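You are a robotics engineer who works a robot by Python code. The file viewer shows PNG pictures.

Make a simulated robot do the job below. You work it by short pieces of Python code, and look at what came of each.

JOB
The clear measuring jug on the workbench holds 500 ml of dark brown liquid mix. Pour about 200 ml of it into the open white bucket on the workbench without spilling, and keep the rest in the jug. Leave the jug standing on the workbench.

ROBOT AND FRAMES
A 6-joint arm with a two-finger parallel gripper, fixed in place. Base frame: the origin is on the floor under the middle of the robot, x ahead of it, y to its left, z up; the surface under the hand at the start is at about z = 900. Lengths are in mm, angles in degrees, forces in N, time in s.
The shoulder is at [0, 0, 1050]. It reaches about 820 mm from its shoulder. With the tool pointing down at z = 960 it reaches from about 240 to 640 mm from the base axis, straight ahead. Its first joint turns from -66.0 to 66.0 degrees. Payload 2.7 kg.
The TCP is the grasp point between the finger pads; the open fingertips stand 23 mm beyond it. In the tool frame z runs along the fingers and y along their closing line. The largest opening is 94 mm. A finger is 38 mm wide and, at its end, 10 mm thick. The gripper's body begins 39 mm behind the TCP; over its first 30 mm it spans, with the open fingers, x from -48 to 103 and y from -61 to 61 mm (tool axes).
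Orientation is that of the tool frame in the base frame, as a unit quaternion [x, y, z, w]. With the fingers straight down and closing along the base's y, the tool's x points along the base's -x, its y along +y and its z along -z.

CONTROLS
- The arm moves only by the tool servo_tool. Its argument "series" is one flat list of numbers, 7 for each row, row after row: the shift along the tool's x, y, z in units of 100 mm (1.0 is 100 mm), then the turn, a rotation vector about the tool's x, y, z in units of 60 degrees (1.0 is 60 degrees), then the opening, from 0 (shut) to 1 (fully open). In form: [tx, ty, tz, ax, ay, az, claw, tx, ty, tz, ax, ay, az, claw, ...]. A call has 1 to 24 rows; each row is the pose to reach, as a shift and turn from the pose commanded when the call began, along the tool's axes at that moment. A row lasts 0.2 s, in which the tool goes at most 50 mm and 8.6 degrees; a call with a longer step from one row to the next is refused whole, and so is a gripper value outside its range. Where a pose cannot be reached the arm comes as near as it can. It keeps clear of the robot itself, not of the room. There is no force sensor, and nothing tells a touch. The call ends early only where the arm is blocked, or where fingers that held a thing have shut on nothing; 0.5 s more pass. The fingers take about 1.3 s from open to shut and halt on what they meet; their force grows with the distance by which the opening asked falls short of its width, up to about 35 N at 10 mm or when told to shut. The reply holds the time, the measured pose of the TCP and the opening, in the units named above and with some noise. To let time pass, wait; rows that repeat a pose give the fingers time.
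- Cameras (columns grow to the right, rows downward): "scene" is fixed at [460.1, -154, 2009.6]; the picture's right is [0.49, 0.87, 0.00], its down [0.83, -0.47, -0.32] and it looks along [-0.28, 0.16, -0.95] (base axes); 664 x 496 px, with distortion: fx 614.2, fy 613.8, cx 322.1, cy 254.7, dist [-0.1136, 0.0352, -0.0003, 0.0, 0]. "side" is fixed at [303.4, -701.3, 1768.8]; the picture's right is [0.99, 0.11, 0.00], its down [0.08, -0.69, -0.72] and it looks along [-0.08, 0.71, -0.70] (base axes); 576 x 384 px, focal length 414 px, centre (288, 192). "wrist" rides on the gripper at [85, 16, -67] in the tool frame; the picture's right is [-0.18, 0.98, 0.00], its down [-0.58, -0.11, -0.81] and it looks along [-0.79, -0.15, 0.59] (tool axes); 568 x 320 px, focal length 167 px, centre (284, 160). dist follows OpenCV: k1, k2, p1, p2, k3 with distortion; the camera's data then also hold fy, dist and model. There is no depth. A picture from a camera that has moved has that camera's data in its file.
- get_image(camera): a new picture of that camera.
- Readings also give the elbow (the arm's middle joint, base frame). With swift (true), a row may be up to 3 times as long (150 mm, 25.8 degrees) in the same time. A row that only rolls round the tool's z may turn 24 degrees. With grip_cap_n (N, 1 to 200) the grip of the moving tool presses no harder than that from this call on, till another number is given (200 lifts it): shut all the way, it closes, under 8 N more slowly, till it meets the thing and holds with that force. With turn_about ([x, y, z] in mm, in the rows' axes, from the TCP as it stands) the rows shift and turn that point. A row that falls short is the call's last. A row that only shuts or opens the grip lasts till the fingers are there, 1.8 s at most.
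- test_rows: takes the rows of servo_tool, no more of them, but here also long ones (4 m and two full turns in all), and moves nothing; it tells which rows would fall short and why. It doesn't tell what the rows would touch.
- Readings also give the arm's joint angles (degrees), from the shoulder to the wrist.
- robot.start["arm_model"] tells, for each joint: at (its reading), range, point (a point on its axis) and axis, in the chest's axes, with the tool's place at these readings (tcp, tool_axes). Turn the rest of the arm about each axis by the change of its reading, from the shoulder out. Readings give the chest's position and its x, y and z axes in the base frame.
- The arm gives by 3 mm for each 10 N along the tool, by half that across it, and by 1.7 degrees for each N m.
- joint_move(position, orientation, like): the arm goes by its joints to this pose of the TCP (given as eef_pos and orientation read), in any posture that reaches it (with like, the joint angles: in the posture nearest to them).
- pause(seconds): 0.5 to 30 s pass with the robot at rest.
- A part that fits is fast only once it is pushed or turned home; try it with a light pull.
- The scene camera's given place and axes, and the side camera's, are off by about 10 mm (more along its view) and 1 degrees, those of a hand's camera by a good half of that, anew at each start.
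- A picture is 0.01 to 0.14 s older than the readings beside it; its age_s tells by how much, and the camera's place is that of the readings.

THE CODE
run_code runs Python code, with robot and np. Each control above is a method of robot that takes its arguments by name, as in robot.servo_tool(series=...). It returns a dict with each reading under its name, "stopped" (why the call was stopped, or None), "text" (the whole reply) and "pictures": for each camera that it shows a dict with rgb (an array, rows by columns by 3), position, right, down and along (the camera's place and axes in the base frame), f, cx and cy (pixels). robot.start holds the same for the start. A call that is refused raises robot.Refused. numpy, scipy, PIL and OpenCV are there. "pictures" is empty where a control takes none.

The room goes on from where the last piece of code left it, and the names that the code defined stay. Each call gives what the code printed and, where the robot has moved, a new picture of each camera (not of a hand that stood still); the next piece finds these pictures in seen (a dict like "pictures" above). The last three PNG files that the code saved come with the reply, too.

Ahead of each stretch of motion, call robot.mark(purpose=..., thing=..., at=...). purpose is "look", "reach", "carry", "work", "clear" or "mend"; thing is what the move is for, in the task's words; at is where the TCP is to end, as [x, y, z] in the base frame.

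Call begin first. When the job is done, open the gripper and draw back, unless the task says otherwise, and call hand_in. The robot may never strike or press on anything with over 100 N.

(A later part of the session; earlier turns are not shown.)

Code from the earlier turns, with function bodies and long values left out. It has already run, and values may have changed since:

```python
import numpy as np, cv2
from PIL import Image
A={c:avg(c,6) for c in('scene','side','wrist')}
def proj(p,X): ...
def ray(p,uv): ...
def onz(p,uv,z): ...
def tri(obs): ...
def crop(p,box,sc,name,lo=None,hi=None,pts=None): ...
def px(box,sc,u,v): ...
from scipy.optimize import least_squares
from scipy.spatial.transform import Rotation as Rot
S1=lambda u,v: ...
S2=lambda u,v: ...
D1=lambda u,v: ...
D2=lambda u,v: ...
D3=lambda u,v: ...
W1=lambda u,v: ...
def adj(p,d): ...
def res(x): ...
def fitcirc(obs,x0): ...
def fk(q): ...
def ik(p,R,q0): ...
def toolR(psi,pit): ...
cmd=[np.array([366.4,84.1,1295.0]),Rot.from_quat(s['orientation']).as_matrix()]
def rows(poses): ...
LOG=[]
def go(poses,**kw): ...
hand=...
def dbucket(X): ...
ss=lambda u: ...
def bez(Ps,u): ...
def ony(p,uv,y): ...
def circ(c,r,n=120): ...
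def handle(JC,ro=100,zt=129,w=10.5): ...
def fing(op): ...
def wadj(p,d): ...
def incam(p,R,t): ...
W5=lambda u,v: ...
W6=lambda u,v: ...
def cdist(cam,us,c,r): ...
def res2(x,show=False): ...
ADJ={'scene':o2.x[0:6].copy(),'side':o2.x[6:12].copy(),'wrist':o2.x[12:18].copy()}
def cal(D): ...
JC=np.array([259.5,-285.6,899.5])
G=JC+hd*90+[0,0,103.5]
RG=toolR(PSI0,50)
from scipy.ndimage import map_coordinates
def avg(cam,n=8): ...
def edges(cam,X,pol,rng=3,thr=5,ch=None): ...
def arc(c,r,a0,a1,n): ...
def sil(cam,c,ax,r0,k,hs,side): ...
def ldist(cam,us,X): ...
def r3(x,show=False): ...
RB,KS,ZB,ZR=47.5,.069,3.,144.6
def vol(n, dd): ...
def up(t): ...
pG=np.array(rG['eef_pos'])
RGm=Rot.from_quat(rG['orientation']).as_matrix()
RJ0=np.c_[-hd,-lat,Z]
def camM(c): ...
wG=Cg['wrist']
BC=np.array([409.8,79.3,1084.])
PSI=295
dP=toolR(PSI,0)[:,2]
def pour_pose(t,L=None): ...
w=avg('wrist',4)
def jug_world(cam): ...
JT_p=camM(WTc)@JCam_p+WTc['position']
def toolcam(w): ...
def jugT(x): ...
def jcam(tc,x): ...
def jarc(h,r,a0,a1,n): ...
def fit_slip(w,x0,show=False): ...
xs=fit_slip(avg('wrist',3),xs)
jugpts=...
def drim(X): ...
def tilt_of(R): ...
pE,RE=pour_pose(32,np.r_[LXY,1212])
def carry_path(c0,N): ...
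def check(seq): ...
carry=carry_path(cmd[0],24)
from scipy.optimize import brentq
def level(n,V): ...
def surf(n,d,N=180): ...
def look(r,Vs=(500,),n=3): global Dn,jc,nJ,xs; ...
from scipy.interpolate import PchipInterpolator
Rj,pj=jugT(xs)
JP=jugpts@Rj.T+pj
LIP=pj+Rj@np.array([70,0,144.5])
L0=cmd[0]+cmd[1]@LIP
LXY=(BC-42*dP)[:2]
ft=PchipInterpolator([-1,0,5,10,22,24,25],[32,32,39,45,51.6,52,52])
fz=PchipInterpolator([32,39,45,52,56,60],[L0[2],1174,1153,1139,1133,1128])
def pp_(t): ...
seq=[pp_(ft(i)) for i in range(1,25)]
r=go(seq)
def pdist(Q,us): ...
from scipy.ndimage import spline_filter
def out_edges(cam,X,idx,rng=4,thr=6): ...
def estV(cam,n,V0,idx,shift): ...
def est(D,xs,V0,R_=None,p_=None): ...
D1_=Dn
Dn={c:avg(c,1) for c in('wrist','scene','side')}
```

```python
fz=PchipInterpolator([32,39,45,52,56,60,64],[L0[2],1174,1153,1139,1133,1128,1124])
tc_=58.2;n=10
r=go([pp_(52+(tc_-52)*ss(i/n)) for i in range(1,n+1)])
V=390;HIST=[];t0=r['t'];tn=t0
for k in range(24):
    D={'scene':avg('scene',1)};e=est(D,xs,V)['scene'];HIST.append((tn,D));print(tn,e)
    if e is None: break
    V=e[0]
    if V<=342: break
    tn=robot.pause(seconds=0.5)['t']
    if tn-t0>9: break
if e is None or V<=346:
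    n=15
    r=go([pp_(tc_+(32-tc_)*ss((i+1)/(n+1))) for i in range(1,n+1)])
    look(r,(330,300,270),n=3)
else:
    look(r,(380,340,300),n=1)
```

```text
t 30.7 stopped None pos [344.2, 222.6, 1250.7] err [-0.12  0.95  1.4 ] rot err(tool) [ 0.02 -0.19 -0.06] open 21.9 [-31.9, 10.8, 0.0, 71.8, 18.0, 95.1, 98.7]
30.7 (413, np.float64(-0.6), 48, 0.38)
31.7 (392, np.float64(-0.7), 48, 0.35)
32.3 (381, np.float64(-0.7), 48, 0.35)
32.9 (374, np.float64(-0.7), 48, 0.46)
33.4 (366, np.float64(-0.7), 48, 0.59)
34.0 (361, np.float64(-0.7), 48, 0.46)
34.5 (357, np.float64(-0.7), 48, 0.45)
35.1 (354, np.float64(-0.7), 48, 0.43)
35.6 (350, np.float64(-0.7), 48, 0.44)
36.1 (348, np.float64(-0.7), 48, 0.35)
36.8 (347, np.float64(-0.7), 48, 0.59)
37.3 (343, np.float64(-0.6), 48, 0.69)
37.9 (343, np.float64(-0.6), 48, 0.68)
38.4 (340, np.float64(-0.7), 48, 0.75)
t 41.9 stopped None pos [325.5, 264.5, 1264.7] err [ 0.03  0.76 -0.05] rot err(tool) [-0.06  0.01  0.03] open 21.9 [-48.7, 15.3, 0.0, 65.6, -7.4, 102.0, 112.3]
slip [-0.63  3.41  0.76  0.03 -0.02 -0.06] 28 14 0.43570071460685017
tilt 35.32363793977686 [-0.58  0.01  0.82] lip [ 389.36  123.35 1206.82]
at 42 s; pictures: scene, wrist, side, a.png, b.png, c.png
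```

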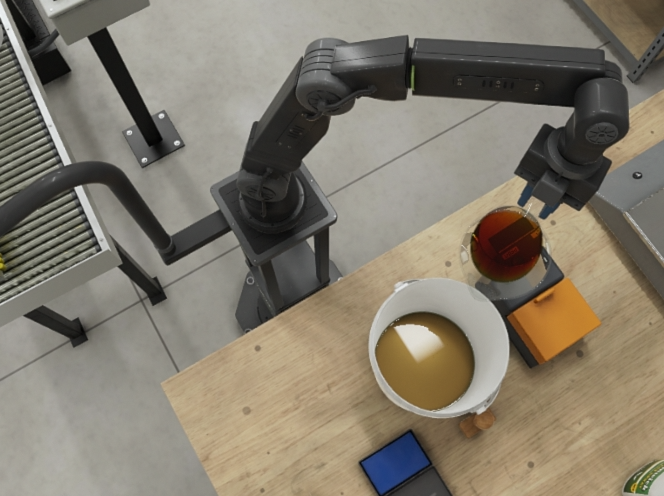

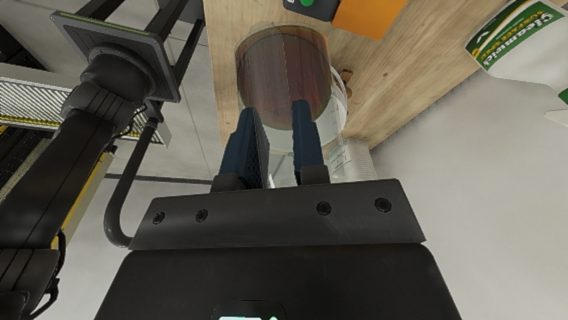

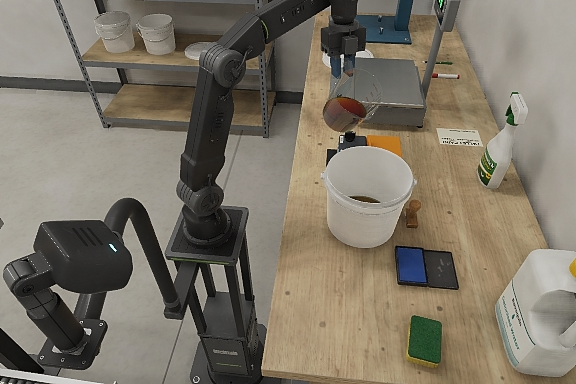

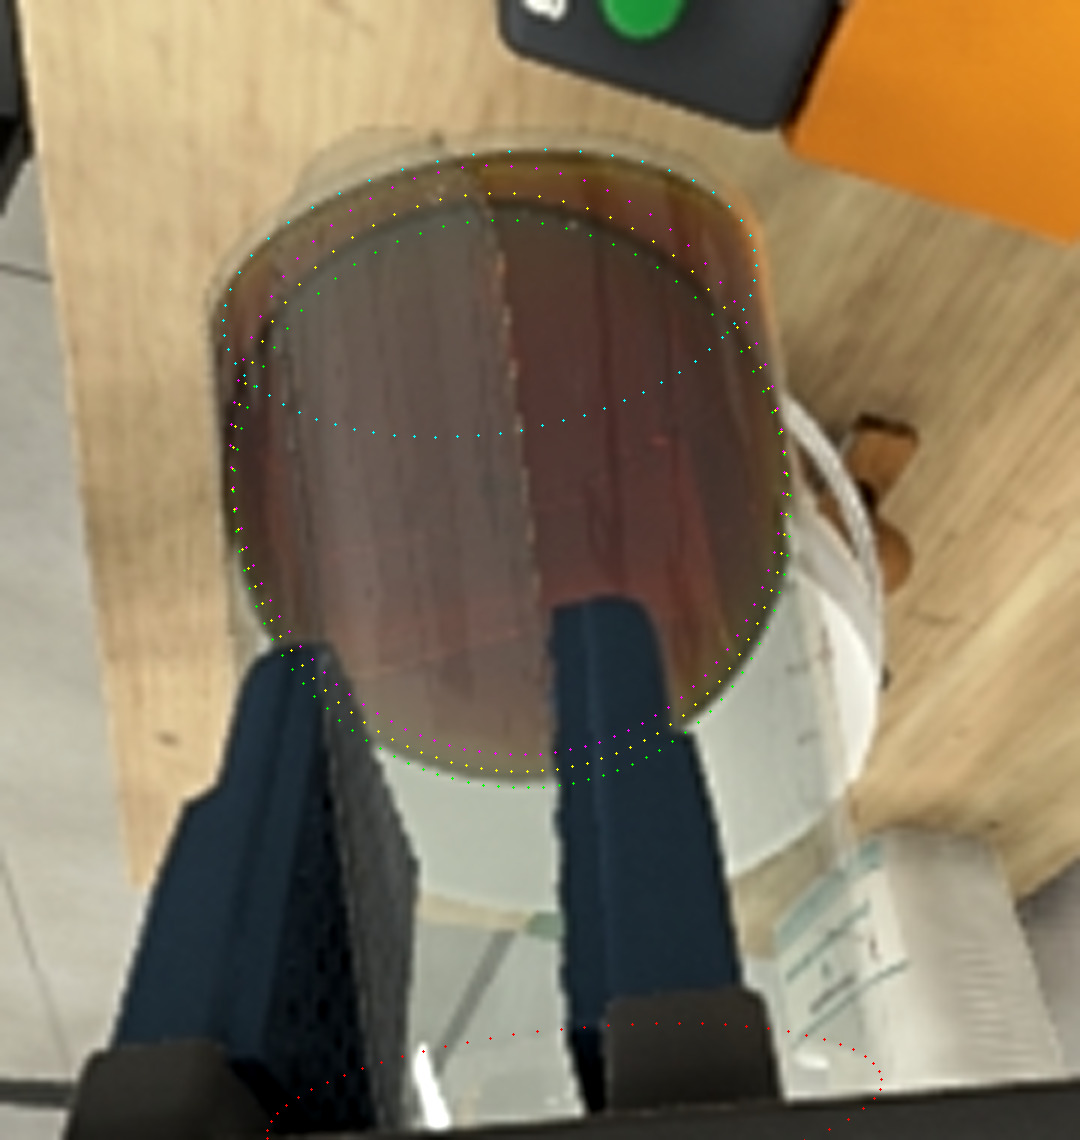

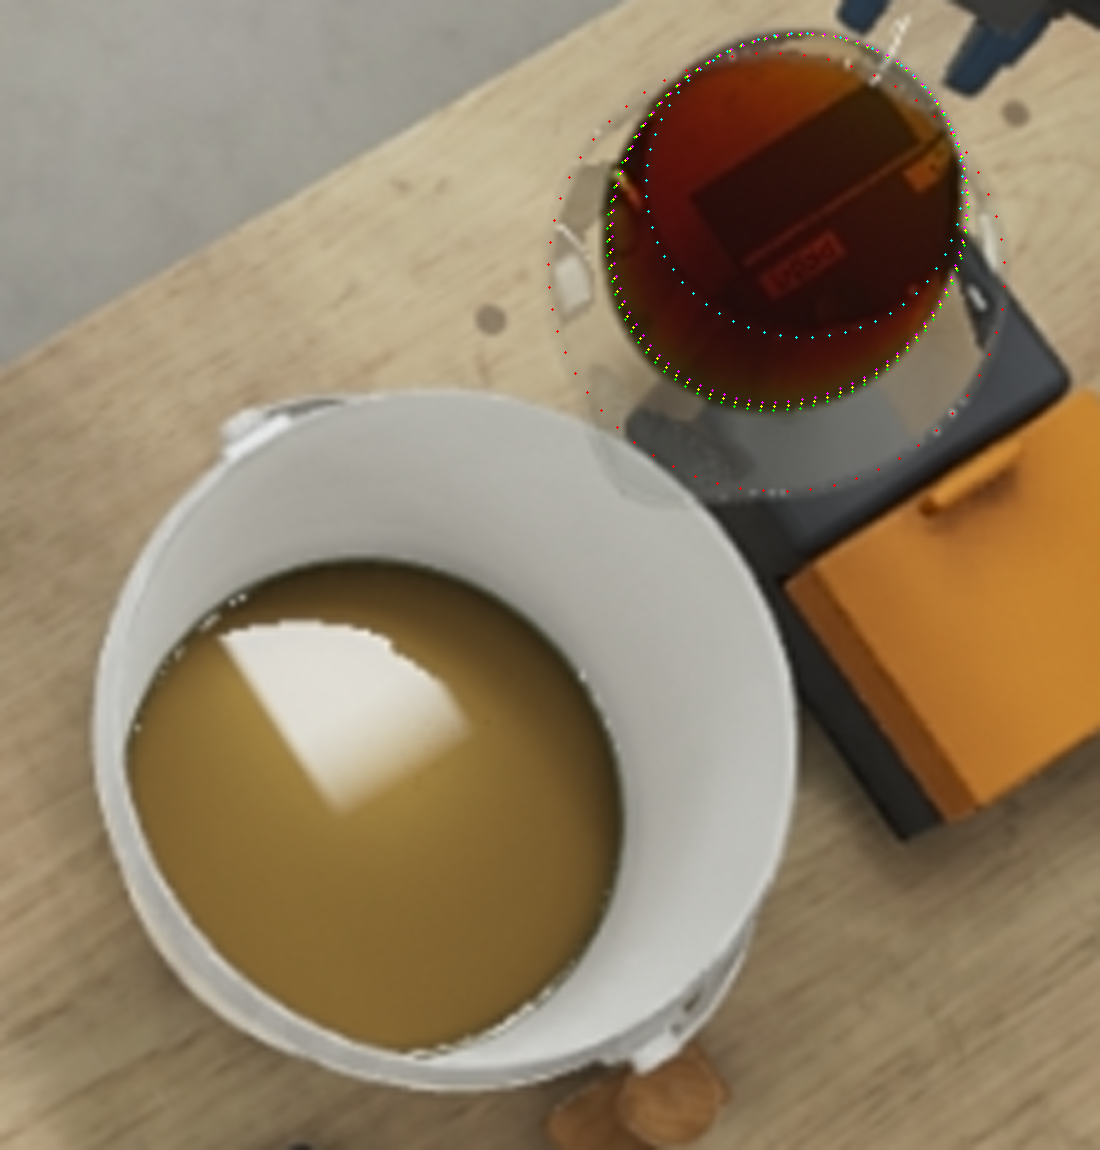

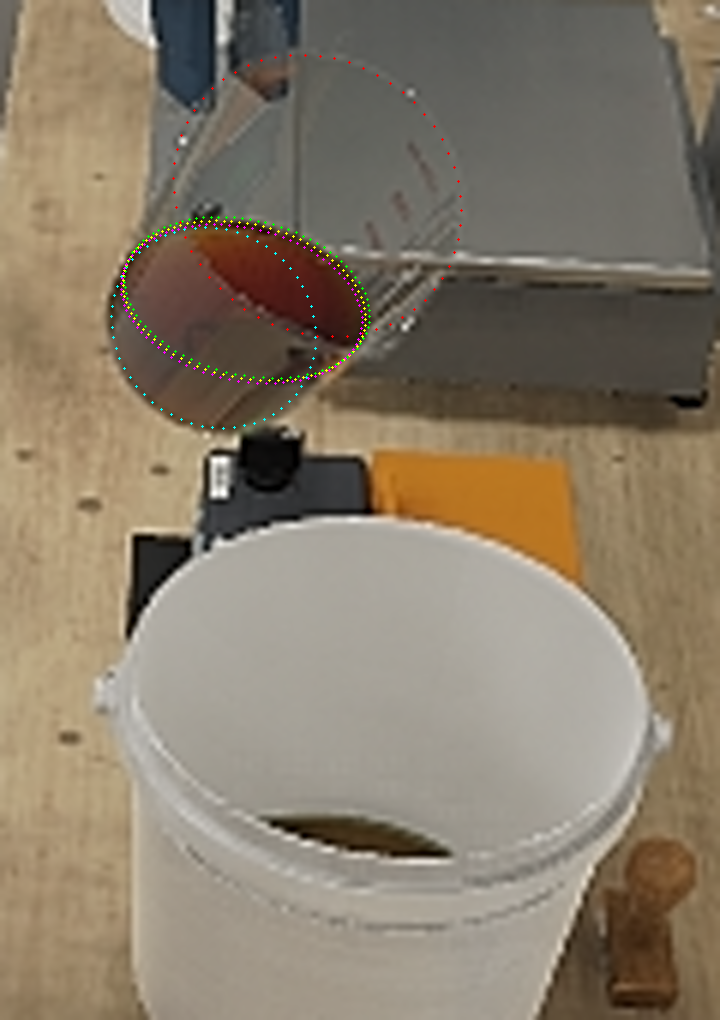

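```python
print([list(l['pictures']) for l in LOG])
Dprev=Dn
look(r,(330,300,270),n=6)
print(est(Dn,xs,310))
crop(jc,(225,10,345,140),9,'a.png',20,190)
crop(jc,(225,10,345,140),9,'b.png',20,190,pts=[(circ((0,0,0),48.6,90),(255,0,0)),(circ((0,0,ZB),47.3,60),(0,255,255)),(surf(nJ,level(nJ,300),90),(255,255,0))])
j0=jcam(toolcam(w),np.array([-.5,1.55,.5,0,0,0]));n0=(Rot.from_quat(LOG[2]['orientation']).as_matrix()@jugT(np.array([-.5,1.55,.5,0,0,0]))[0])[2]
crop(j0,(225,10,345,140),9,'c.png',20,190,pts=[(circ((0,0,0),48.6,90),(255,0,0)),(circ((0,0,ZB),47.3,60),(0,255,255)),(surf(n0,level(n0,500),90),(255,255,0))])
```

```text
[[], [], [], [], [], [], []]
slip [-0.64  3.41  0.77  0.02 -0.02 -0.06] 28 14 0.4306011485963975
tilt 35.32256280469448 [-0.58  0.02  0.82] lip [ 389.36  123.35 1206.83]
{'scene': (350, np.float64(-0.7), 48, 0.48), 'wrist': (325, np.float64(0.0), 16, 0.21)}
at 42 s; pictures: a.png, b.png, c.png
```

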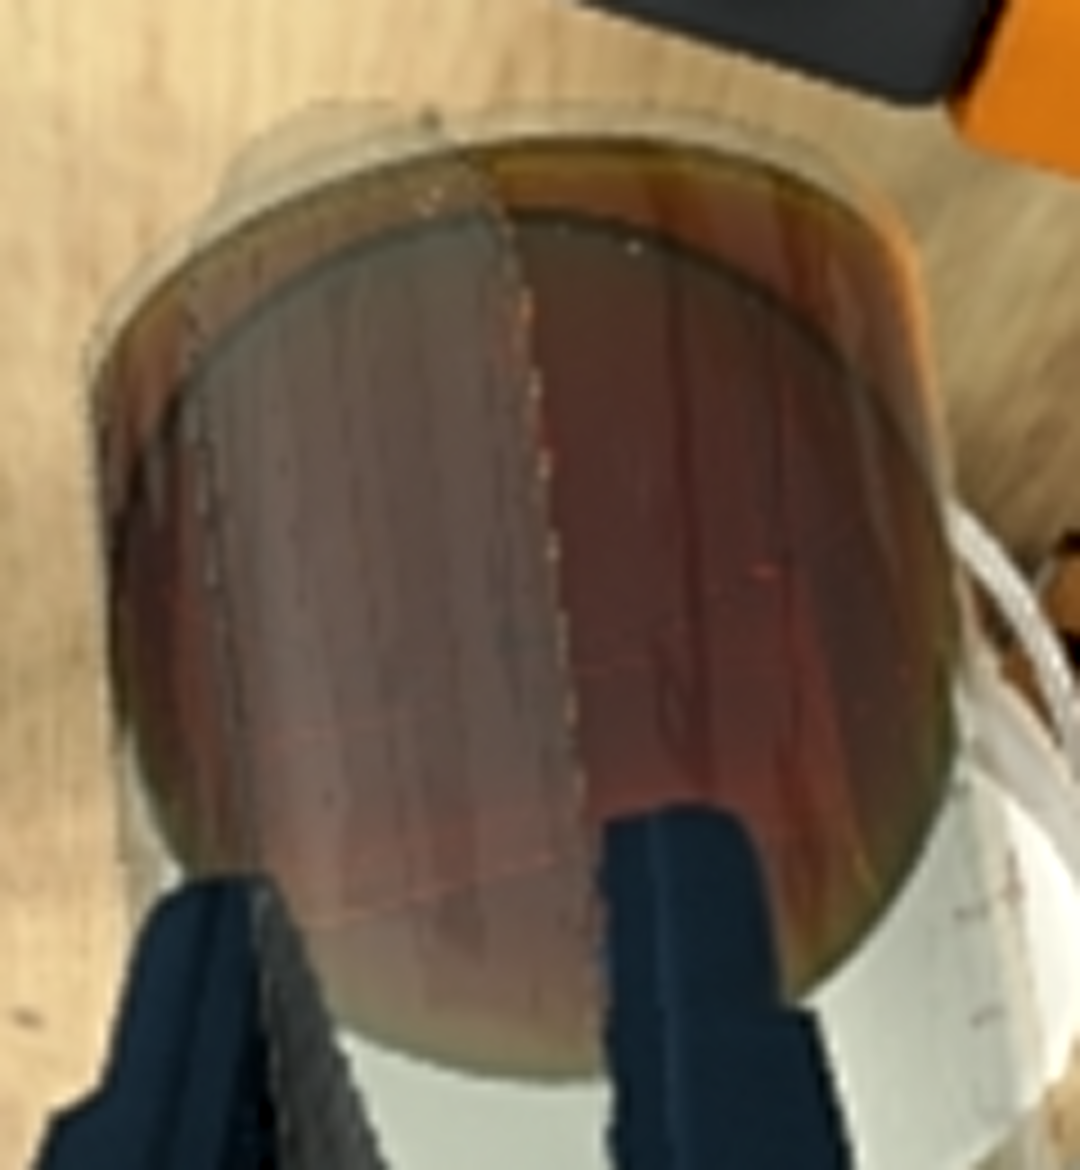

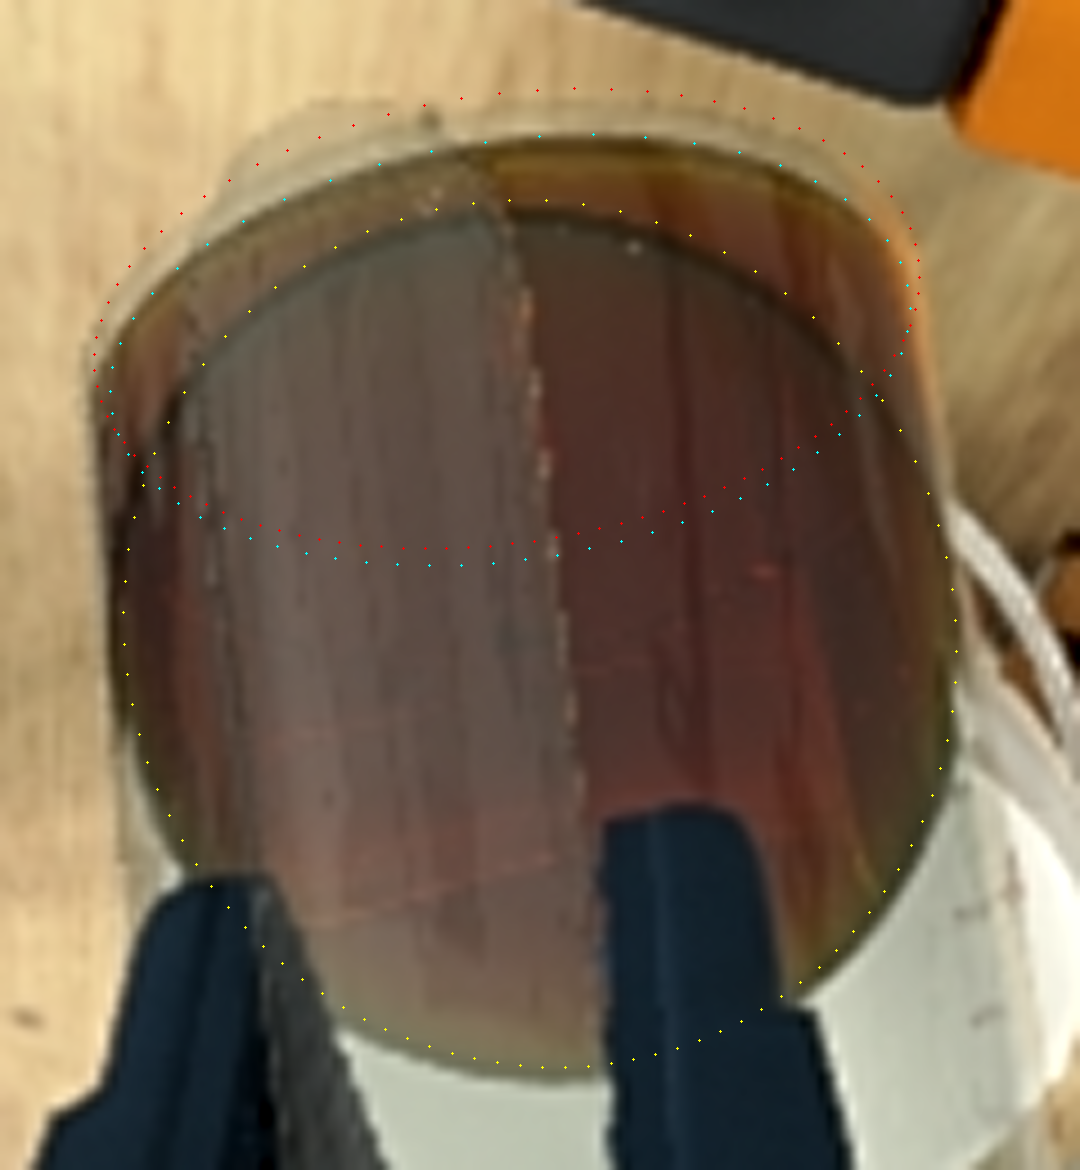

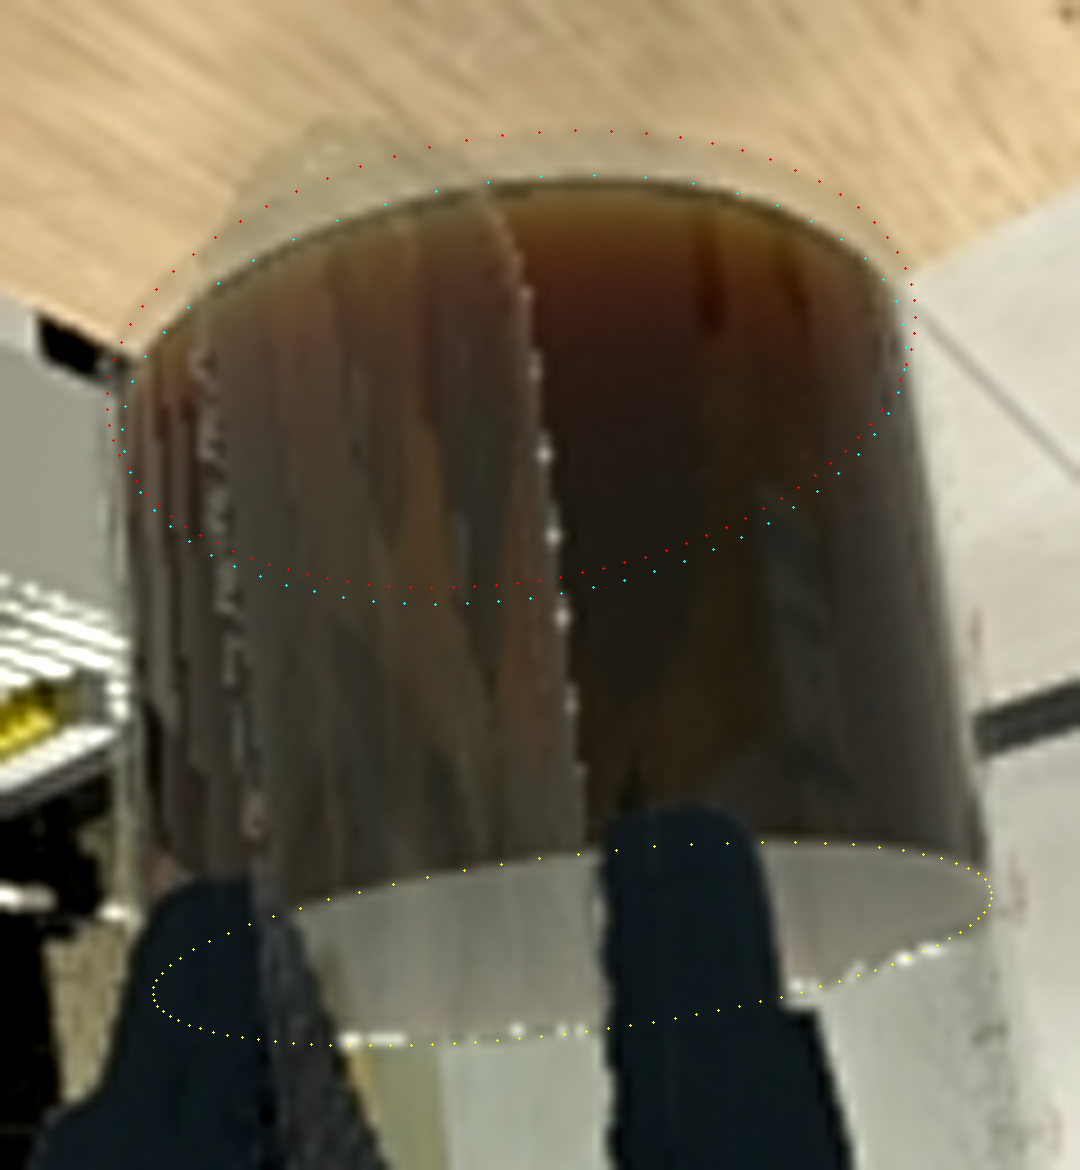

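```python
def slip_outer(w,x0,ref=None):
    tc=toolcam(w);g=spline_filter(tc['rgbf'].mean(2),3);out=[];S=np.arange(x0[1]-1.2,x0[1]+2,.05)
    for a in S:
        x=np.array(x0,float);x[1]=a;Q=proj(jcam(tc,x),jarc(0,48.6,-32,-8,60));out.append(map_coordinates(g,[Q[:,1],Q[:,0]],order=3,prefilter=False).mean())
    d=np.gradient(out,S);return [(round(S[i],2),round(d[i])) for i in range(1,len(S)-1) if d[i]>d[i-1] and d[i]>=d[i+1] and d[i]>5]
print('grasp',slip_outer(wG,[-.09,0,.5,0,0,0]),'lift',slip_outer(w,[-.5,1.55,.5,0,0,0]),'now',slip_outer(Dn['wrist'],[-.5,3,.4,0,0,0]))
xs=np.array([-.45,2.95,.3,0,0,0]);nJ=(Rot.from_quat(r['orientation']).as_matrix()@jugT(xs)[0])[2];jc=jcam(toolcam(Dn['wrist']),xs)
crop(jc,(225,10,345,140),9,'a.png',20,190,pts=[(circ((0,0,0),48.6,90),(255,0,0)),(circ((0,0,ZB),47.3,60),(0,255,255))]+[(surf(nJ,level(nJ,V),90),c) for V,c in[(320,(0,255,0)),(300,(255,255,0)),(280,(255,0,255))]])
Jp_c=RG.T@(JC-G);JR_c=RG.T@RJ0
def place_pose(slip,h,psi=234,xy=(270,-275)):
    D=Rot.from_rotvec(np.radians([0,slip,0])).as_matrix();R=toolR(psi,50-slip-.2);return np.array([*xy,899.5+h])-R@D@Jp_c,R
pP,RP=place_pose(3.1,14);print(pP)
Rj,pj=jugT(xs);JP=jugpts@Rj.T+pj
back=[];c0=cmd[0].copy()
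for i in range(1,25):
    u=ss(i/24);p=bez([c0,c0+[-5,-25,4],c0+[-15,-125,0],[300,-125,1255],pP+[-5,-14,270],pP],u)
    back.append((p,toolR(PSI+(234-PSI)*ss(np.clip((u-.08)/.9,0,1)),82+(46.7-82)*ss(np.clip(i/24/.6,0,1))),0))
check(back);print(robot.test_rows(series=rows(back))['text'])
```

```text
grasp [(np.float64(0.05), 15)] lift [(np.float64(1.65), 16)] now [(np.float64(3.05), 23)]
[ 323.11 -201.9  1016.69]
[ 325.  263. 1265.] 1 tilt 34 lip [ 391.  121. 1210.] clr 38 173 low 1102 [-49.  15.   0.  66.  -8. 102. 112.]
[ 325.  261. 1265.] 2 tilt 33 lip [ 391.  118. 1214.] clr 35 173 low 1104 [-49.  15.   0.  66.  -9. 102. 112.]
[ 324.  257. 1265.] 4 tilt 31 lip [ 391.  112. 1220.] clr 30 172 low 1106 [-50.  15.  -0.  67. -11. 103. 113.]
[ 323.  250. 1266.] 7 tilt 28 lip [ 391.  104. 1228.] clr 27 172 low 1110 [-50.  14.   0.  69. -14. 103. 113.]
[ 322.  239. 1266.] 11 tilt 25 lip [ 390.   91. 1237.] clr 31 170 low 1115 [-50.  13.  -0.  71. -16. 103. 113.]
[ 321.  224. 1266.] 16 tilt 22 lip [ 386.   73. 1247.] clr 39 165 low 1120 [-50.  11.  -0.  75. -20. 103. 113.]
[ 319.  202. 1266.] 22 tilt 18 lip [ 379.   48. 1257.] clr 47 158 low 1126 [-49.   9.  -0.  79. -23. 103. 114.]
[ 317.  174. 1265.] 28 tilt 14 lip [ 369.   17. 1267.] clr 52 152 low 1132 [-48.   6.  -0.  83. -26. 104. 116.]
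[ 315.  140. 1265.] 34 tilt 11 lip [ 356.  -20. 1277.] clr 55 151 low 1138 [-45.   3.  -0.  88. -28. 104. 117.]
[ 313.  100. 1263.] 40 tilt 7 lip [ 339.  -62. 1285.] clr 61 150 low 1144 [-40.   1.   0.  93. -31. 104. 118.]
[ 312.   56. 1261.] 44 tilt 5 lip [ 322. -107. 1291.] clr 69 143 low 1149 [-35.  -2.  -0.  97. -33. 104. 118.]
[ 311.   10. 1258.] 46 tilt 2 lip [ 303. -151. 1295.] clr 75 134 low 1151 [-28.  -3.   0. 100. -35. 104. 118.]
[ 311.  -36. 1253.] 46 tilt 1 lip [ 285. -194. 1294.] clr 98 125 low 1149 [-20.  -3.  -0. 102. -37. 102. 118.]
[ 311.  -78. 1244.] 43 tilt 1 lip [ 269. -232. 1288.] clr 108 115 low 1142 [-12.  -2.  -0. 103. -38. 100. 117.]
[ 312. -115. 1232.] 39 tilt 1 lip [ 255. -264. 1276.] clr 123 103 low 1130 [ -5.  -0.  -0. 103. -38.  98. 118.]
[ 314. -146. 1215.] 35 tilt 1 lip [ 245. -290. 1259.] clr 139 86 low 1113 [  0.   2.  -0. 103. -39.  95. 119.]
[ 315. -169. 1193.] 32 tilt 1 lip [ 237. -308. 1237.] clr 150 67 low 1091 [  4.   5.   0. 104. -38.  92. 121.]
[ 317. -186. 1166.] 32 tilt 1 lip [ 232. -320. 1210.] clr 160 52 low 1064 [  7.   8.   0. 105. -38.  89. 124.]
[ 319. -196. 1135.] 33 tilt 1 lip [ 229. -327. 1179.] clr 168 41 low 1033 [  9.  11.  -0. 108. -38.  85. 127.]
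[ 321. -201. 1101.] 34 tilt 1 lip [ 228. -331. 1145.] clr 172 25 low 999 [ 10.  13.   0. 110. -39.  81. 131.]
[ 322. -203. 1069.] 32 tilt 1 lip [ 228. -332. 1113.] clr 173 24 low 967 [ 10.  16.   0. 112. -39.  77. 134.]
[ 323. -203. 1042.] 27 tilt 1 lip [ 228. -331. 1086.] clr 173 24 low 940 [ 10.  19.   0. 114. -40.  74. 137.]
[ 323. -202. 1023.] 19 tilt 1 lip [ 229. -331. 1067.] clr 172 23 low 921 [ 10.  21.  -0. 115. -41.  71. 139.]
[ 323. -202. 1017.] 7 tilt 1 lip [ 229. -330. 1061.] clr 172 23 low 915 [ 10.  22.  -0. 116. -41.  71. 140.]
every row is in reach
at 42 s; pictures: scene, wrist, side, a.png
```

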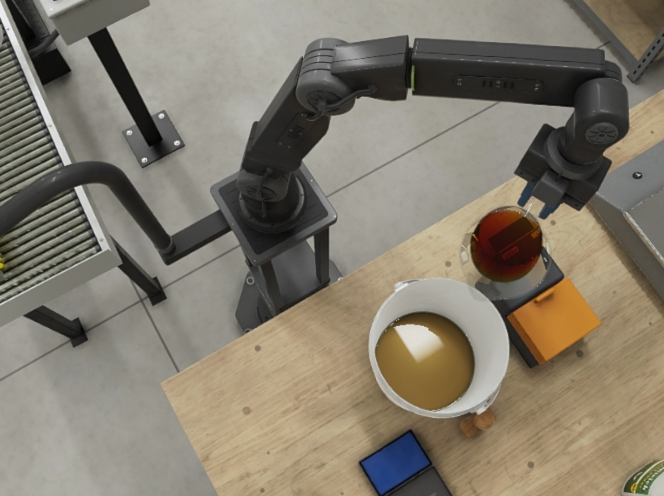

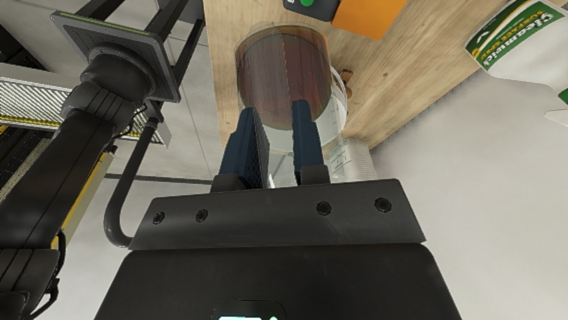

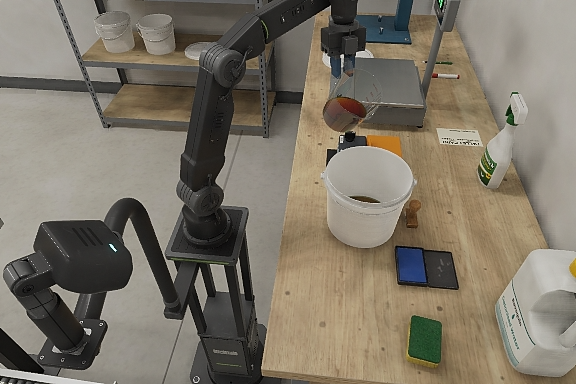

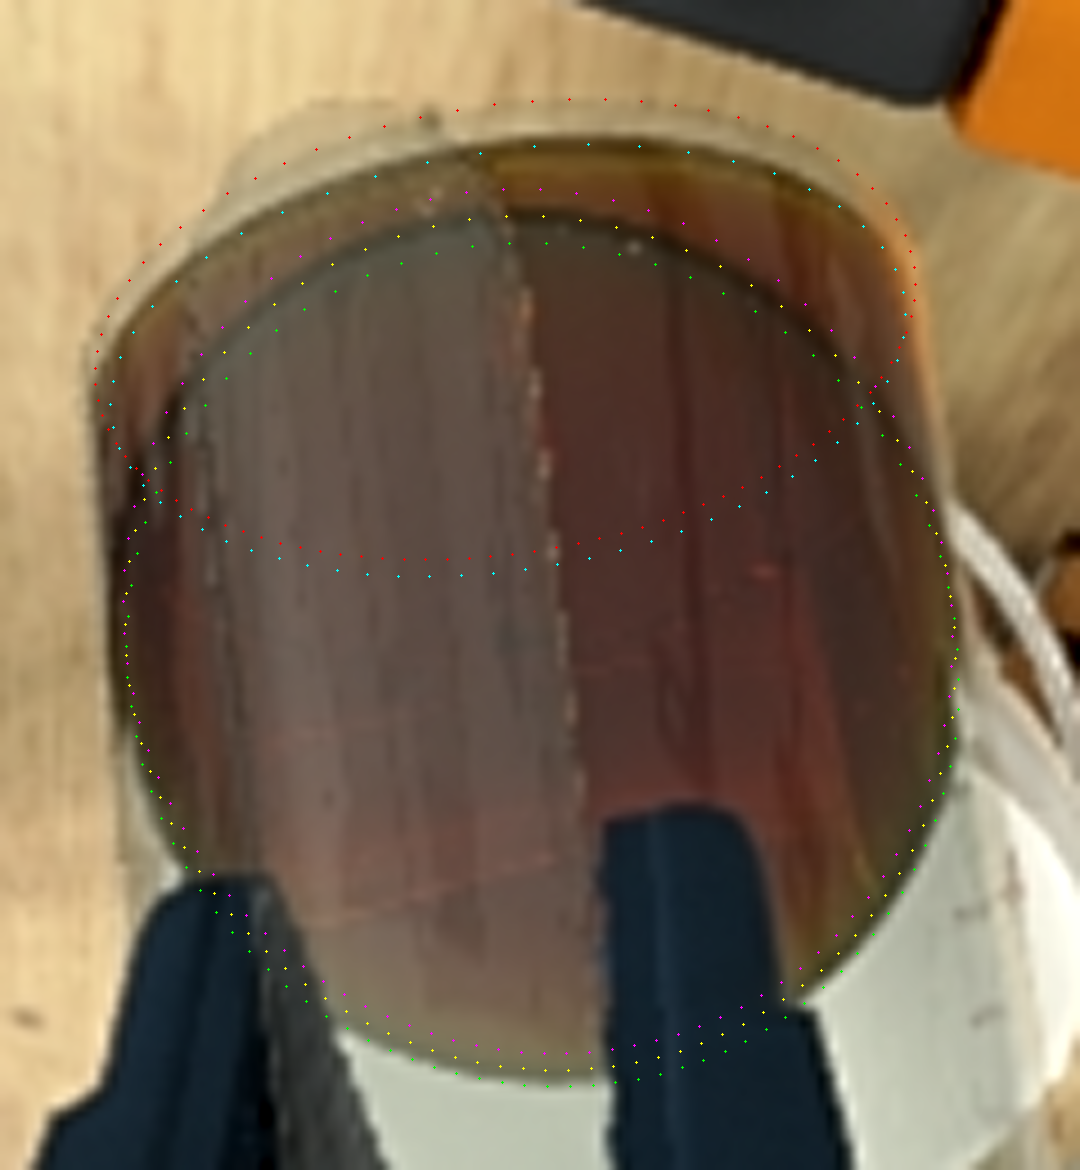

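```python
robot.mark(purpose='carry',thing='measuring jug',at=[float(v) for v in place_pose(3.1,0)[0]])
r=go(back)
w2=avg('wrist',5);so=slip_outer(w2,[-.5,3.3,.4,0,0,0]);print(so)
xs=np.array([-.45,so[0][0]-.08,.3,0,0,0]);Rm=Rot.from_quat(r['orientation']).as_matrix();nJ=(Rm@jugT(xs)[0])[2];jc=jcam(toolcam(w2),xs)
print(np.degrees(nJ[:2]),Rm@jugT(xs)[1]+r['eef_pos'],'at grasp',RGm@JT_p+pG)
crop(jc,(225,10,345,140),9,'a.png',20,190,pts=[(circ((0,0,0),48.6,90),(255,0,0)),(circ((0,0,ZB),47.3,60),(0,255,255))]+[(surf(nJ,level(nJ,V),90),c) for V,c in[(320,(0,255,0)),(300,(255,255,0)),(280,(255,0,255))]])
```

```text
t 47.2 stopped None pos [324.1, -202.9, 1015.8] err [ 0.99 -1.   -0.89] rot err(tool) [0.19 0.59 0.03] open 21.9 [10.3, 21.7, 0.0, 115.4, -40.4, 70.3, 139.3]
[(np.float64(2.9), 14)]
[0.   0.37] [ 270.94 -275.43  913.61] at grasp [ 259.05 -286.7   898.82]
at 47 s; pictures: scene, wrist, side, a.png
```

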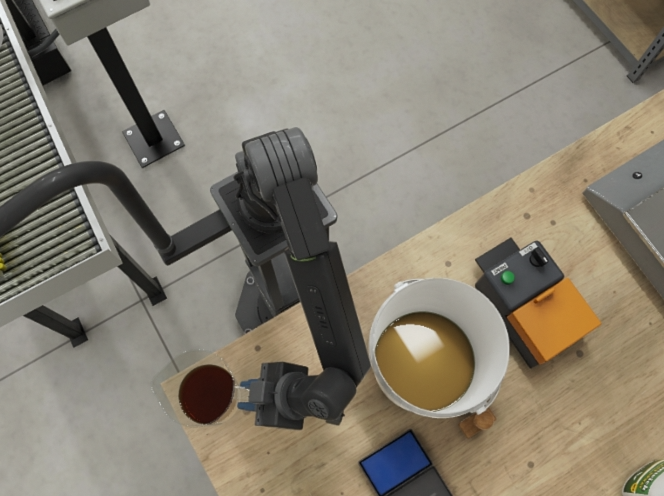

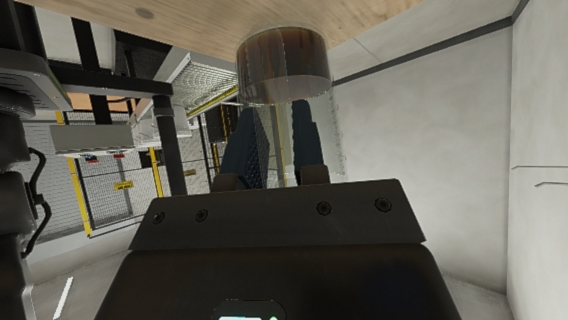

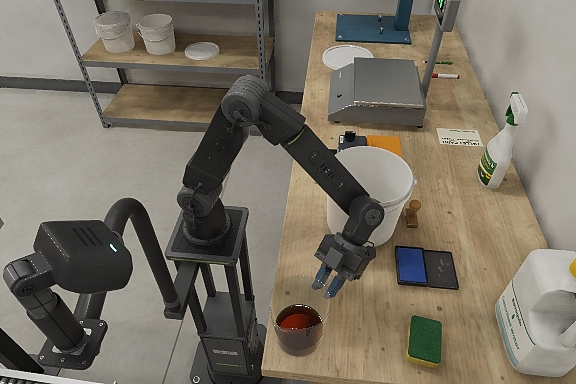

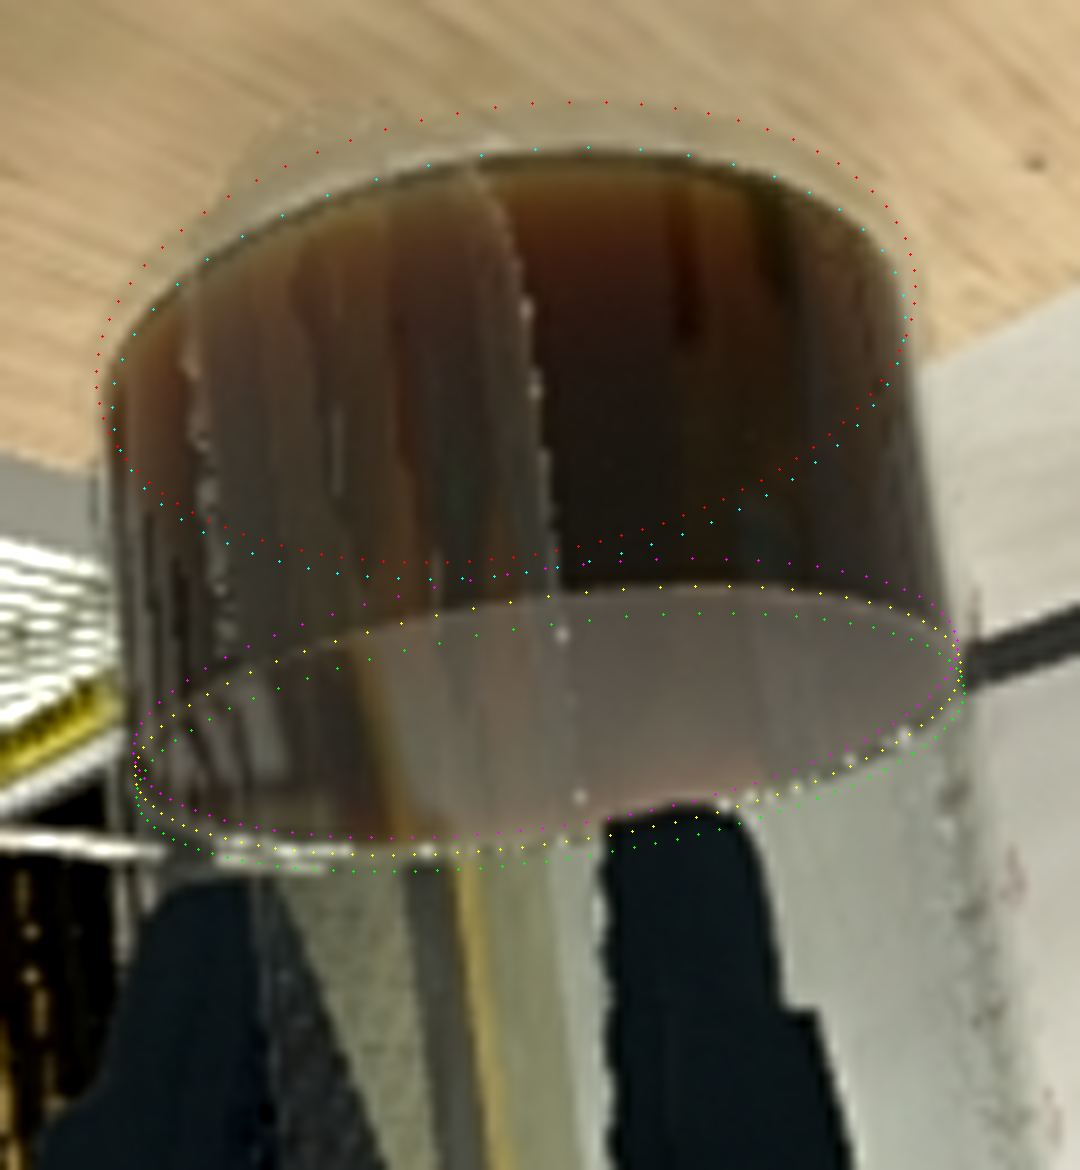

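```python
c0=cmd[0].copy();n=5
r=go([(c0+np.array([0,0,-15.8])*ss(i/n),toolR(234,46.7+.3*ss(i/n)),0) for i in range(1,n+1)])
w3=avg('wrist',4);so=slip_outer(w3,[-.5,2.9,.4,0,0,0]);print(so)
Rm=Rot.from_quat(r['orientation']).as_matrix();print(Rm@jugT(xs)[1]+r['eef_pos'],np.degrees((Rm@jugT(xs)[0])[2,:2]))
crop(w3,(215,0,355,130),7,'a.png',20,190)
```

```text
t 48.2 stopped None pos [324.2, -200.3, 1002.3] err [1.09 1.6  1.41] rot err(tool) [ 0.1   0.17 -0.05] open 21.9 [10.0, 23.3, 0.0, 116.4, -40.9, 68.6, 141.2]
[(np.float64(2.95), 18)]
[ 271.07 -273.13  900.31] [0.13 0.38]
at 48 s; pictures: scene, wrist, side, a.png
```

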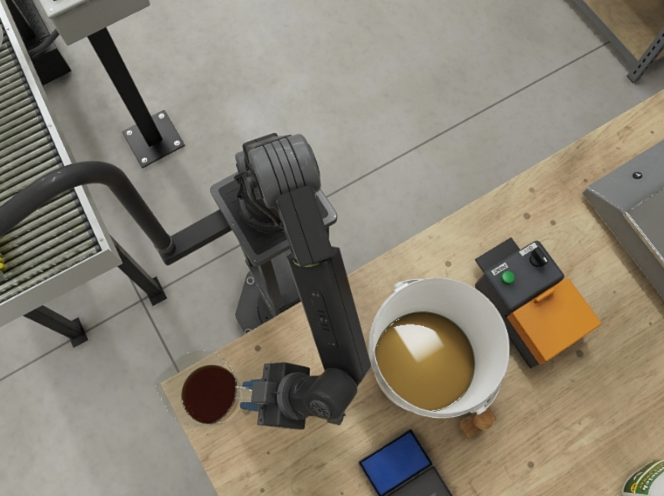

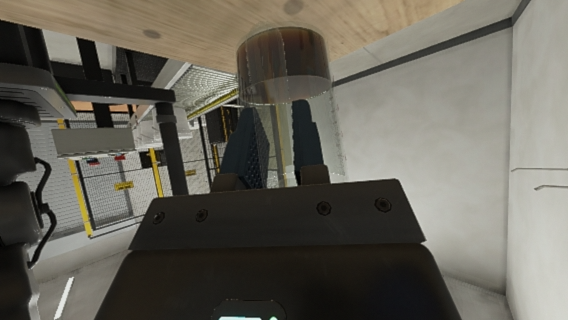

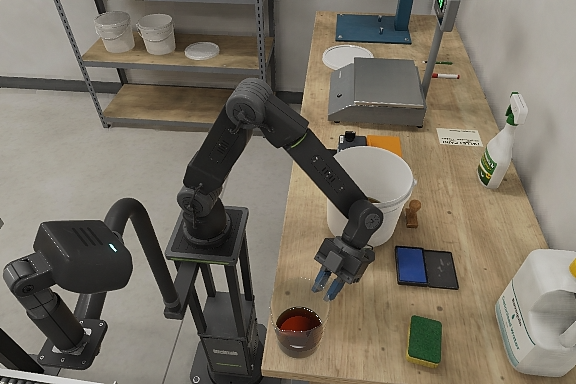

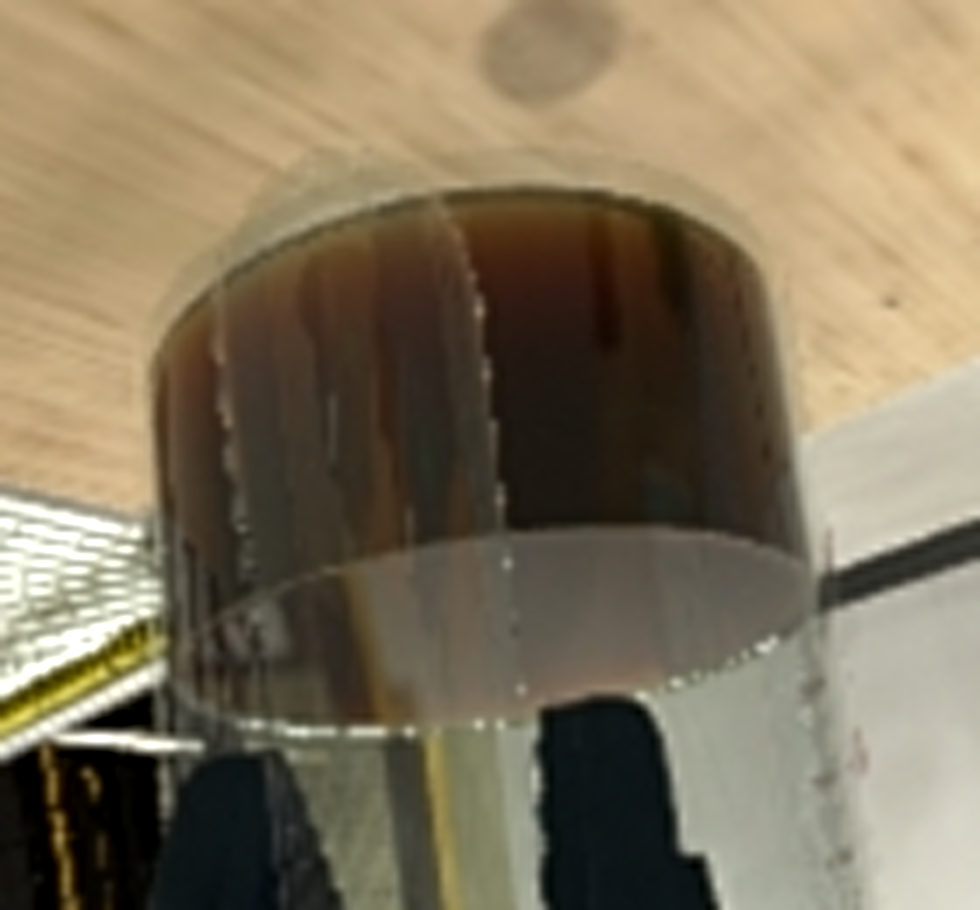

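```python
c0=cmd[0].copy();Rc=cmd[1].copy();end=c0+np.array([15,5,170])
robot.mark(purpose='clear',thing='measuring jug',at=[float(v) for v in end])
n=9
seq=[(c0,Rc,.6)]+[(bez([c0,c0+[0,0,110],end],ss(i/n)),Rc,min(1,.6+.1*i)) for i in range(1,n+1)]
print([round(dbucket(hand@R.T+p)) for p,R,g in seq])
r=go(seq)
E=cal({c:avg(c,5) for c in('scene','side','wrist')})
J2=np.array([271,-274.3,899.5]);h=level(up(.3),300)
pts=[(circ(J2+[0,0,144.8],58.8,60),(255,0,0)),(circ(J2+[0,0,h],RB+KS*(h-ZB),60),(0,255,0))]
crop(E['scene'],(130,210,630,496),3,'a.png',pts=pts);crop(E['side'],(250,110,480,384),4,'b.png',pts=pts)
d=np.abs(E['scene']['rgbf']-A['scene']['rgbf']).mean(2);Image.fromarray(np.clip(d*6,0,255).astype(np.uint8)).resize((1328,992)).save('c.png')
```

```text
[21, 23, 23, 23, 22, 33, 46, 56, 62, 65]
t 51.2 stopped None pos [338.0, -197.4, 1171.4] err [-0.11 -0.5   0.51] rot err(tool) [ 0.15  0.31 -0.07] open 93.5 [8.9, 12.6, 0.0, 98.0, -37.2, 91.8, 123.4]
at 51 s; pictures: scene, wrist, side, a.png, b.png, c.png
```

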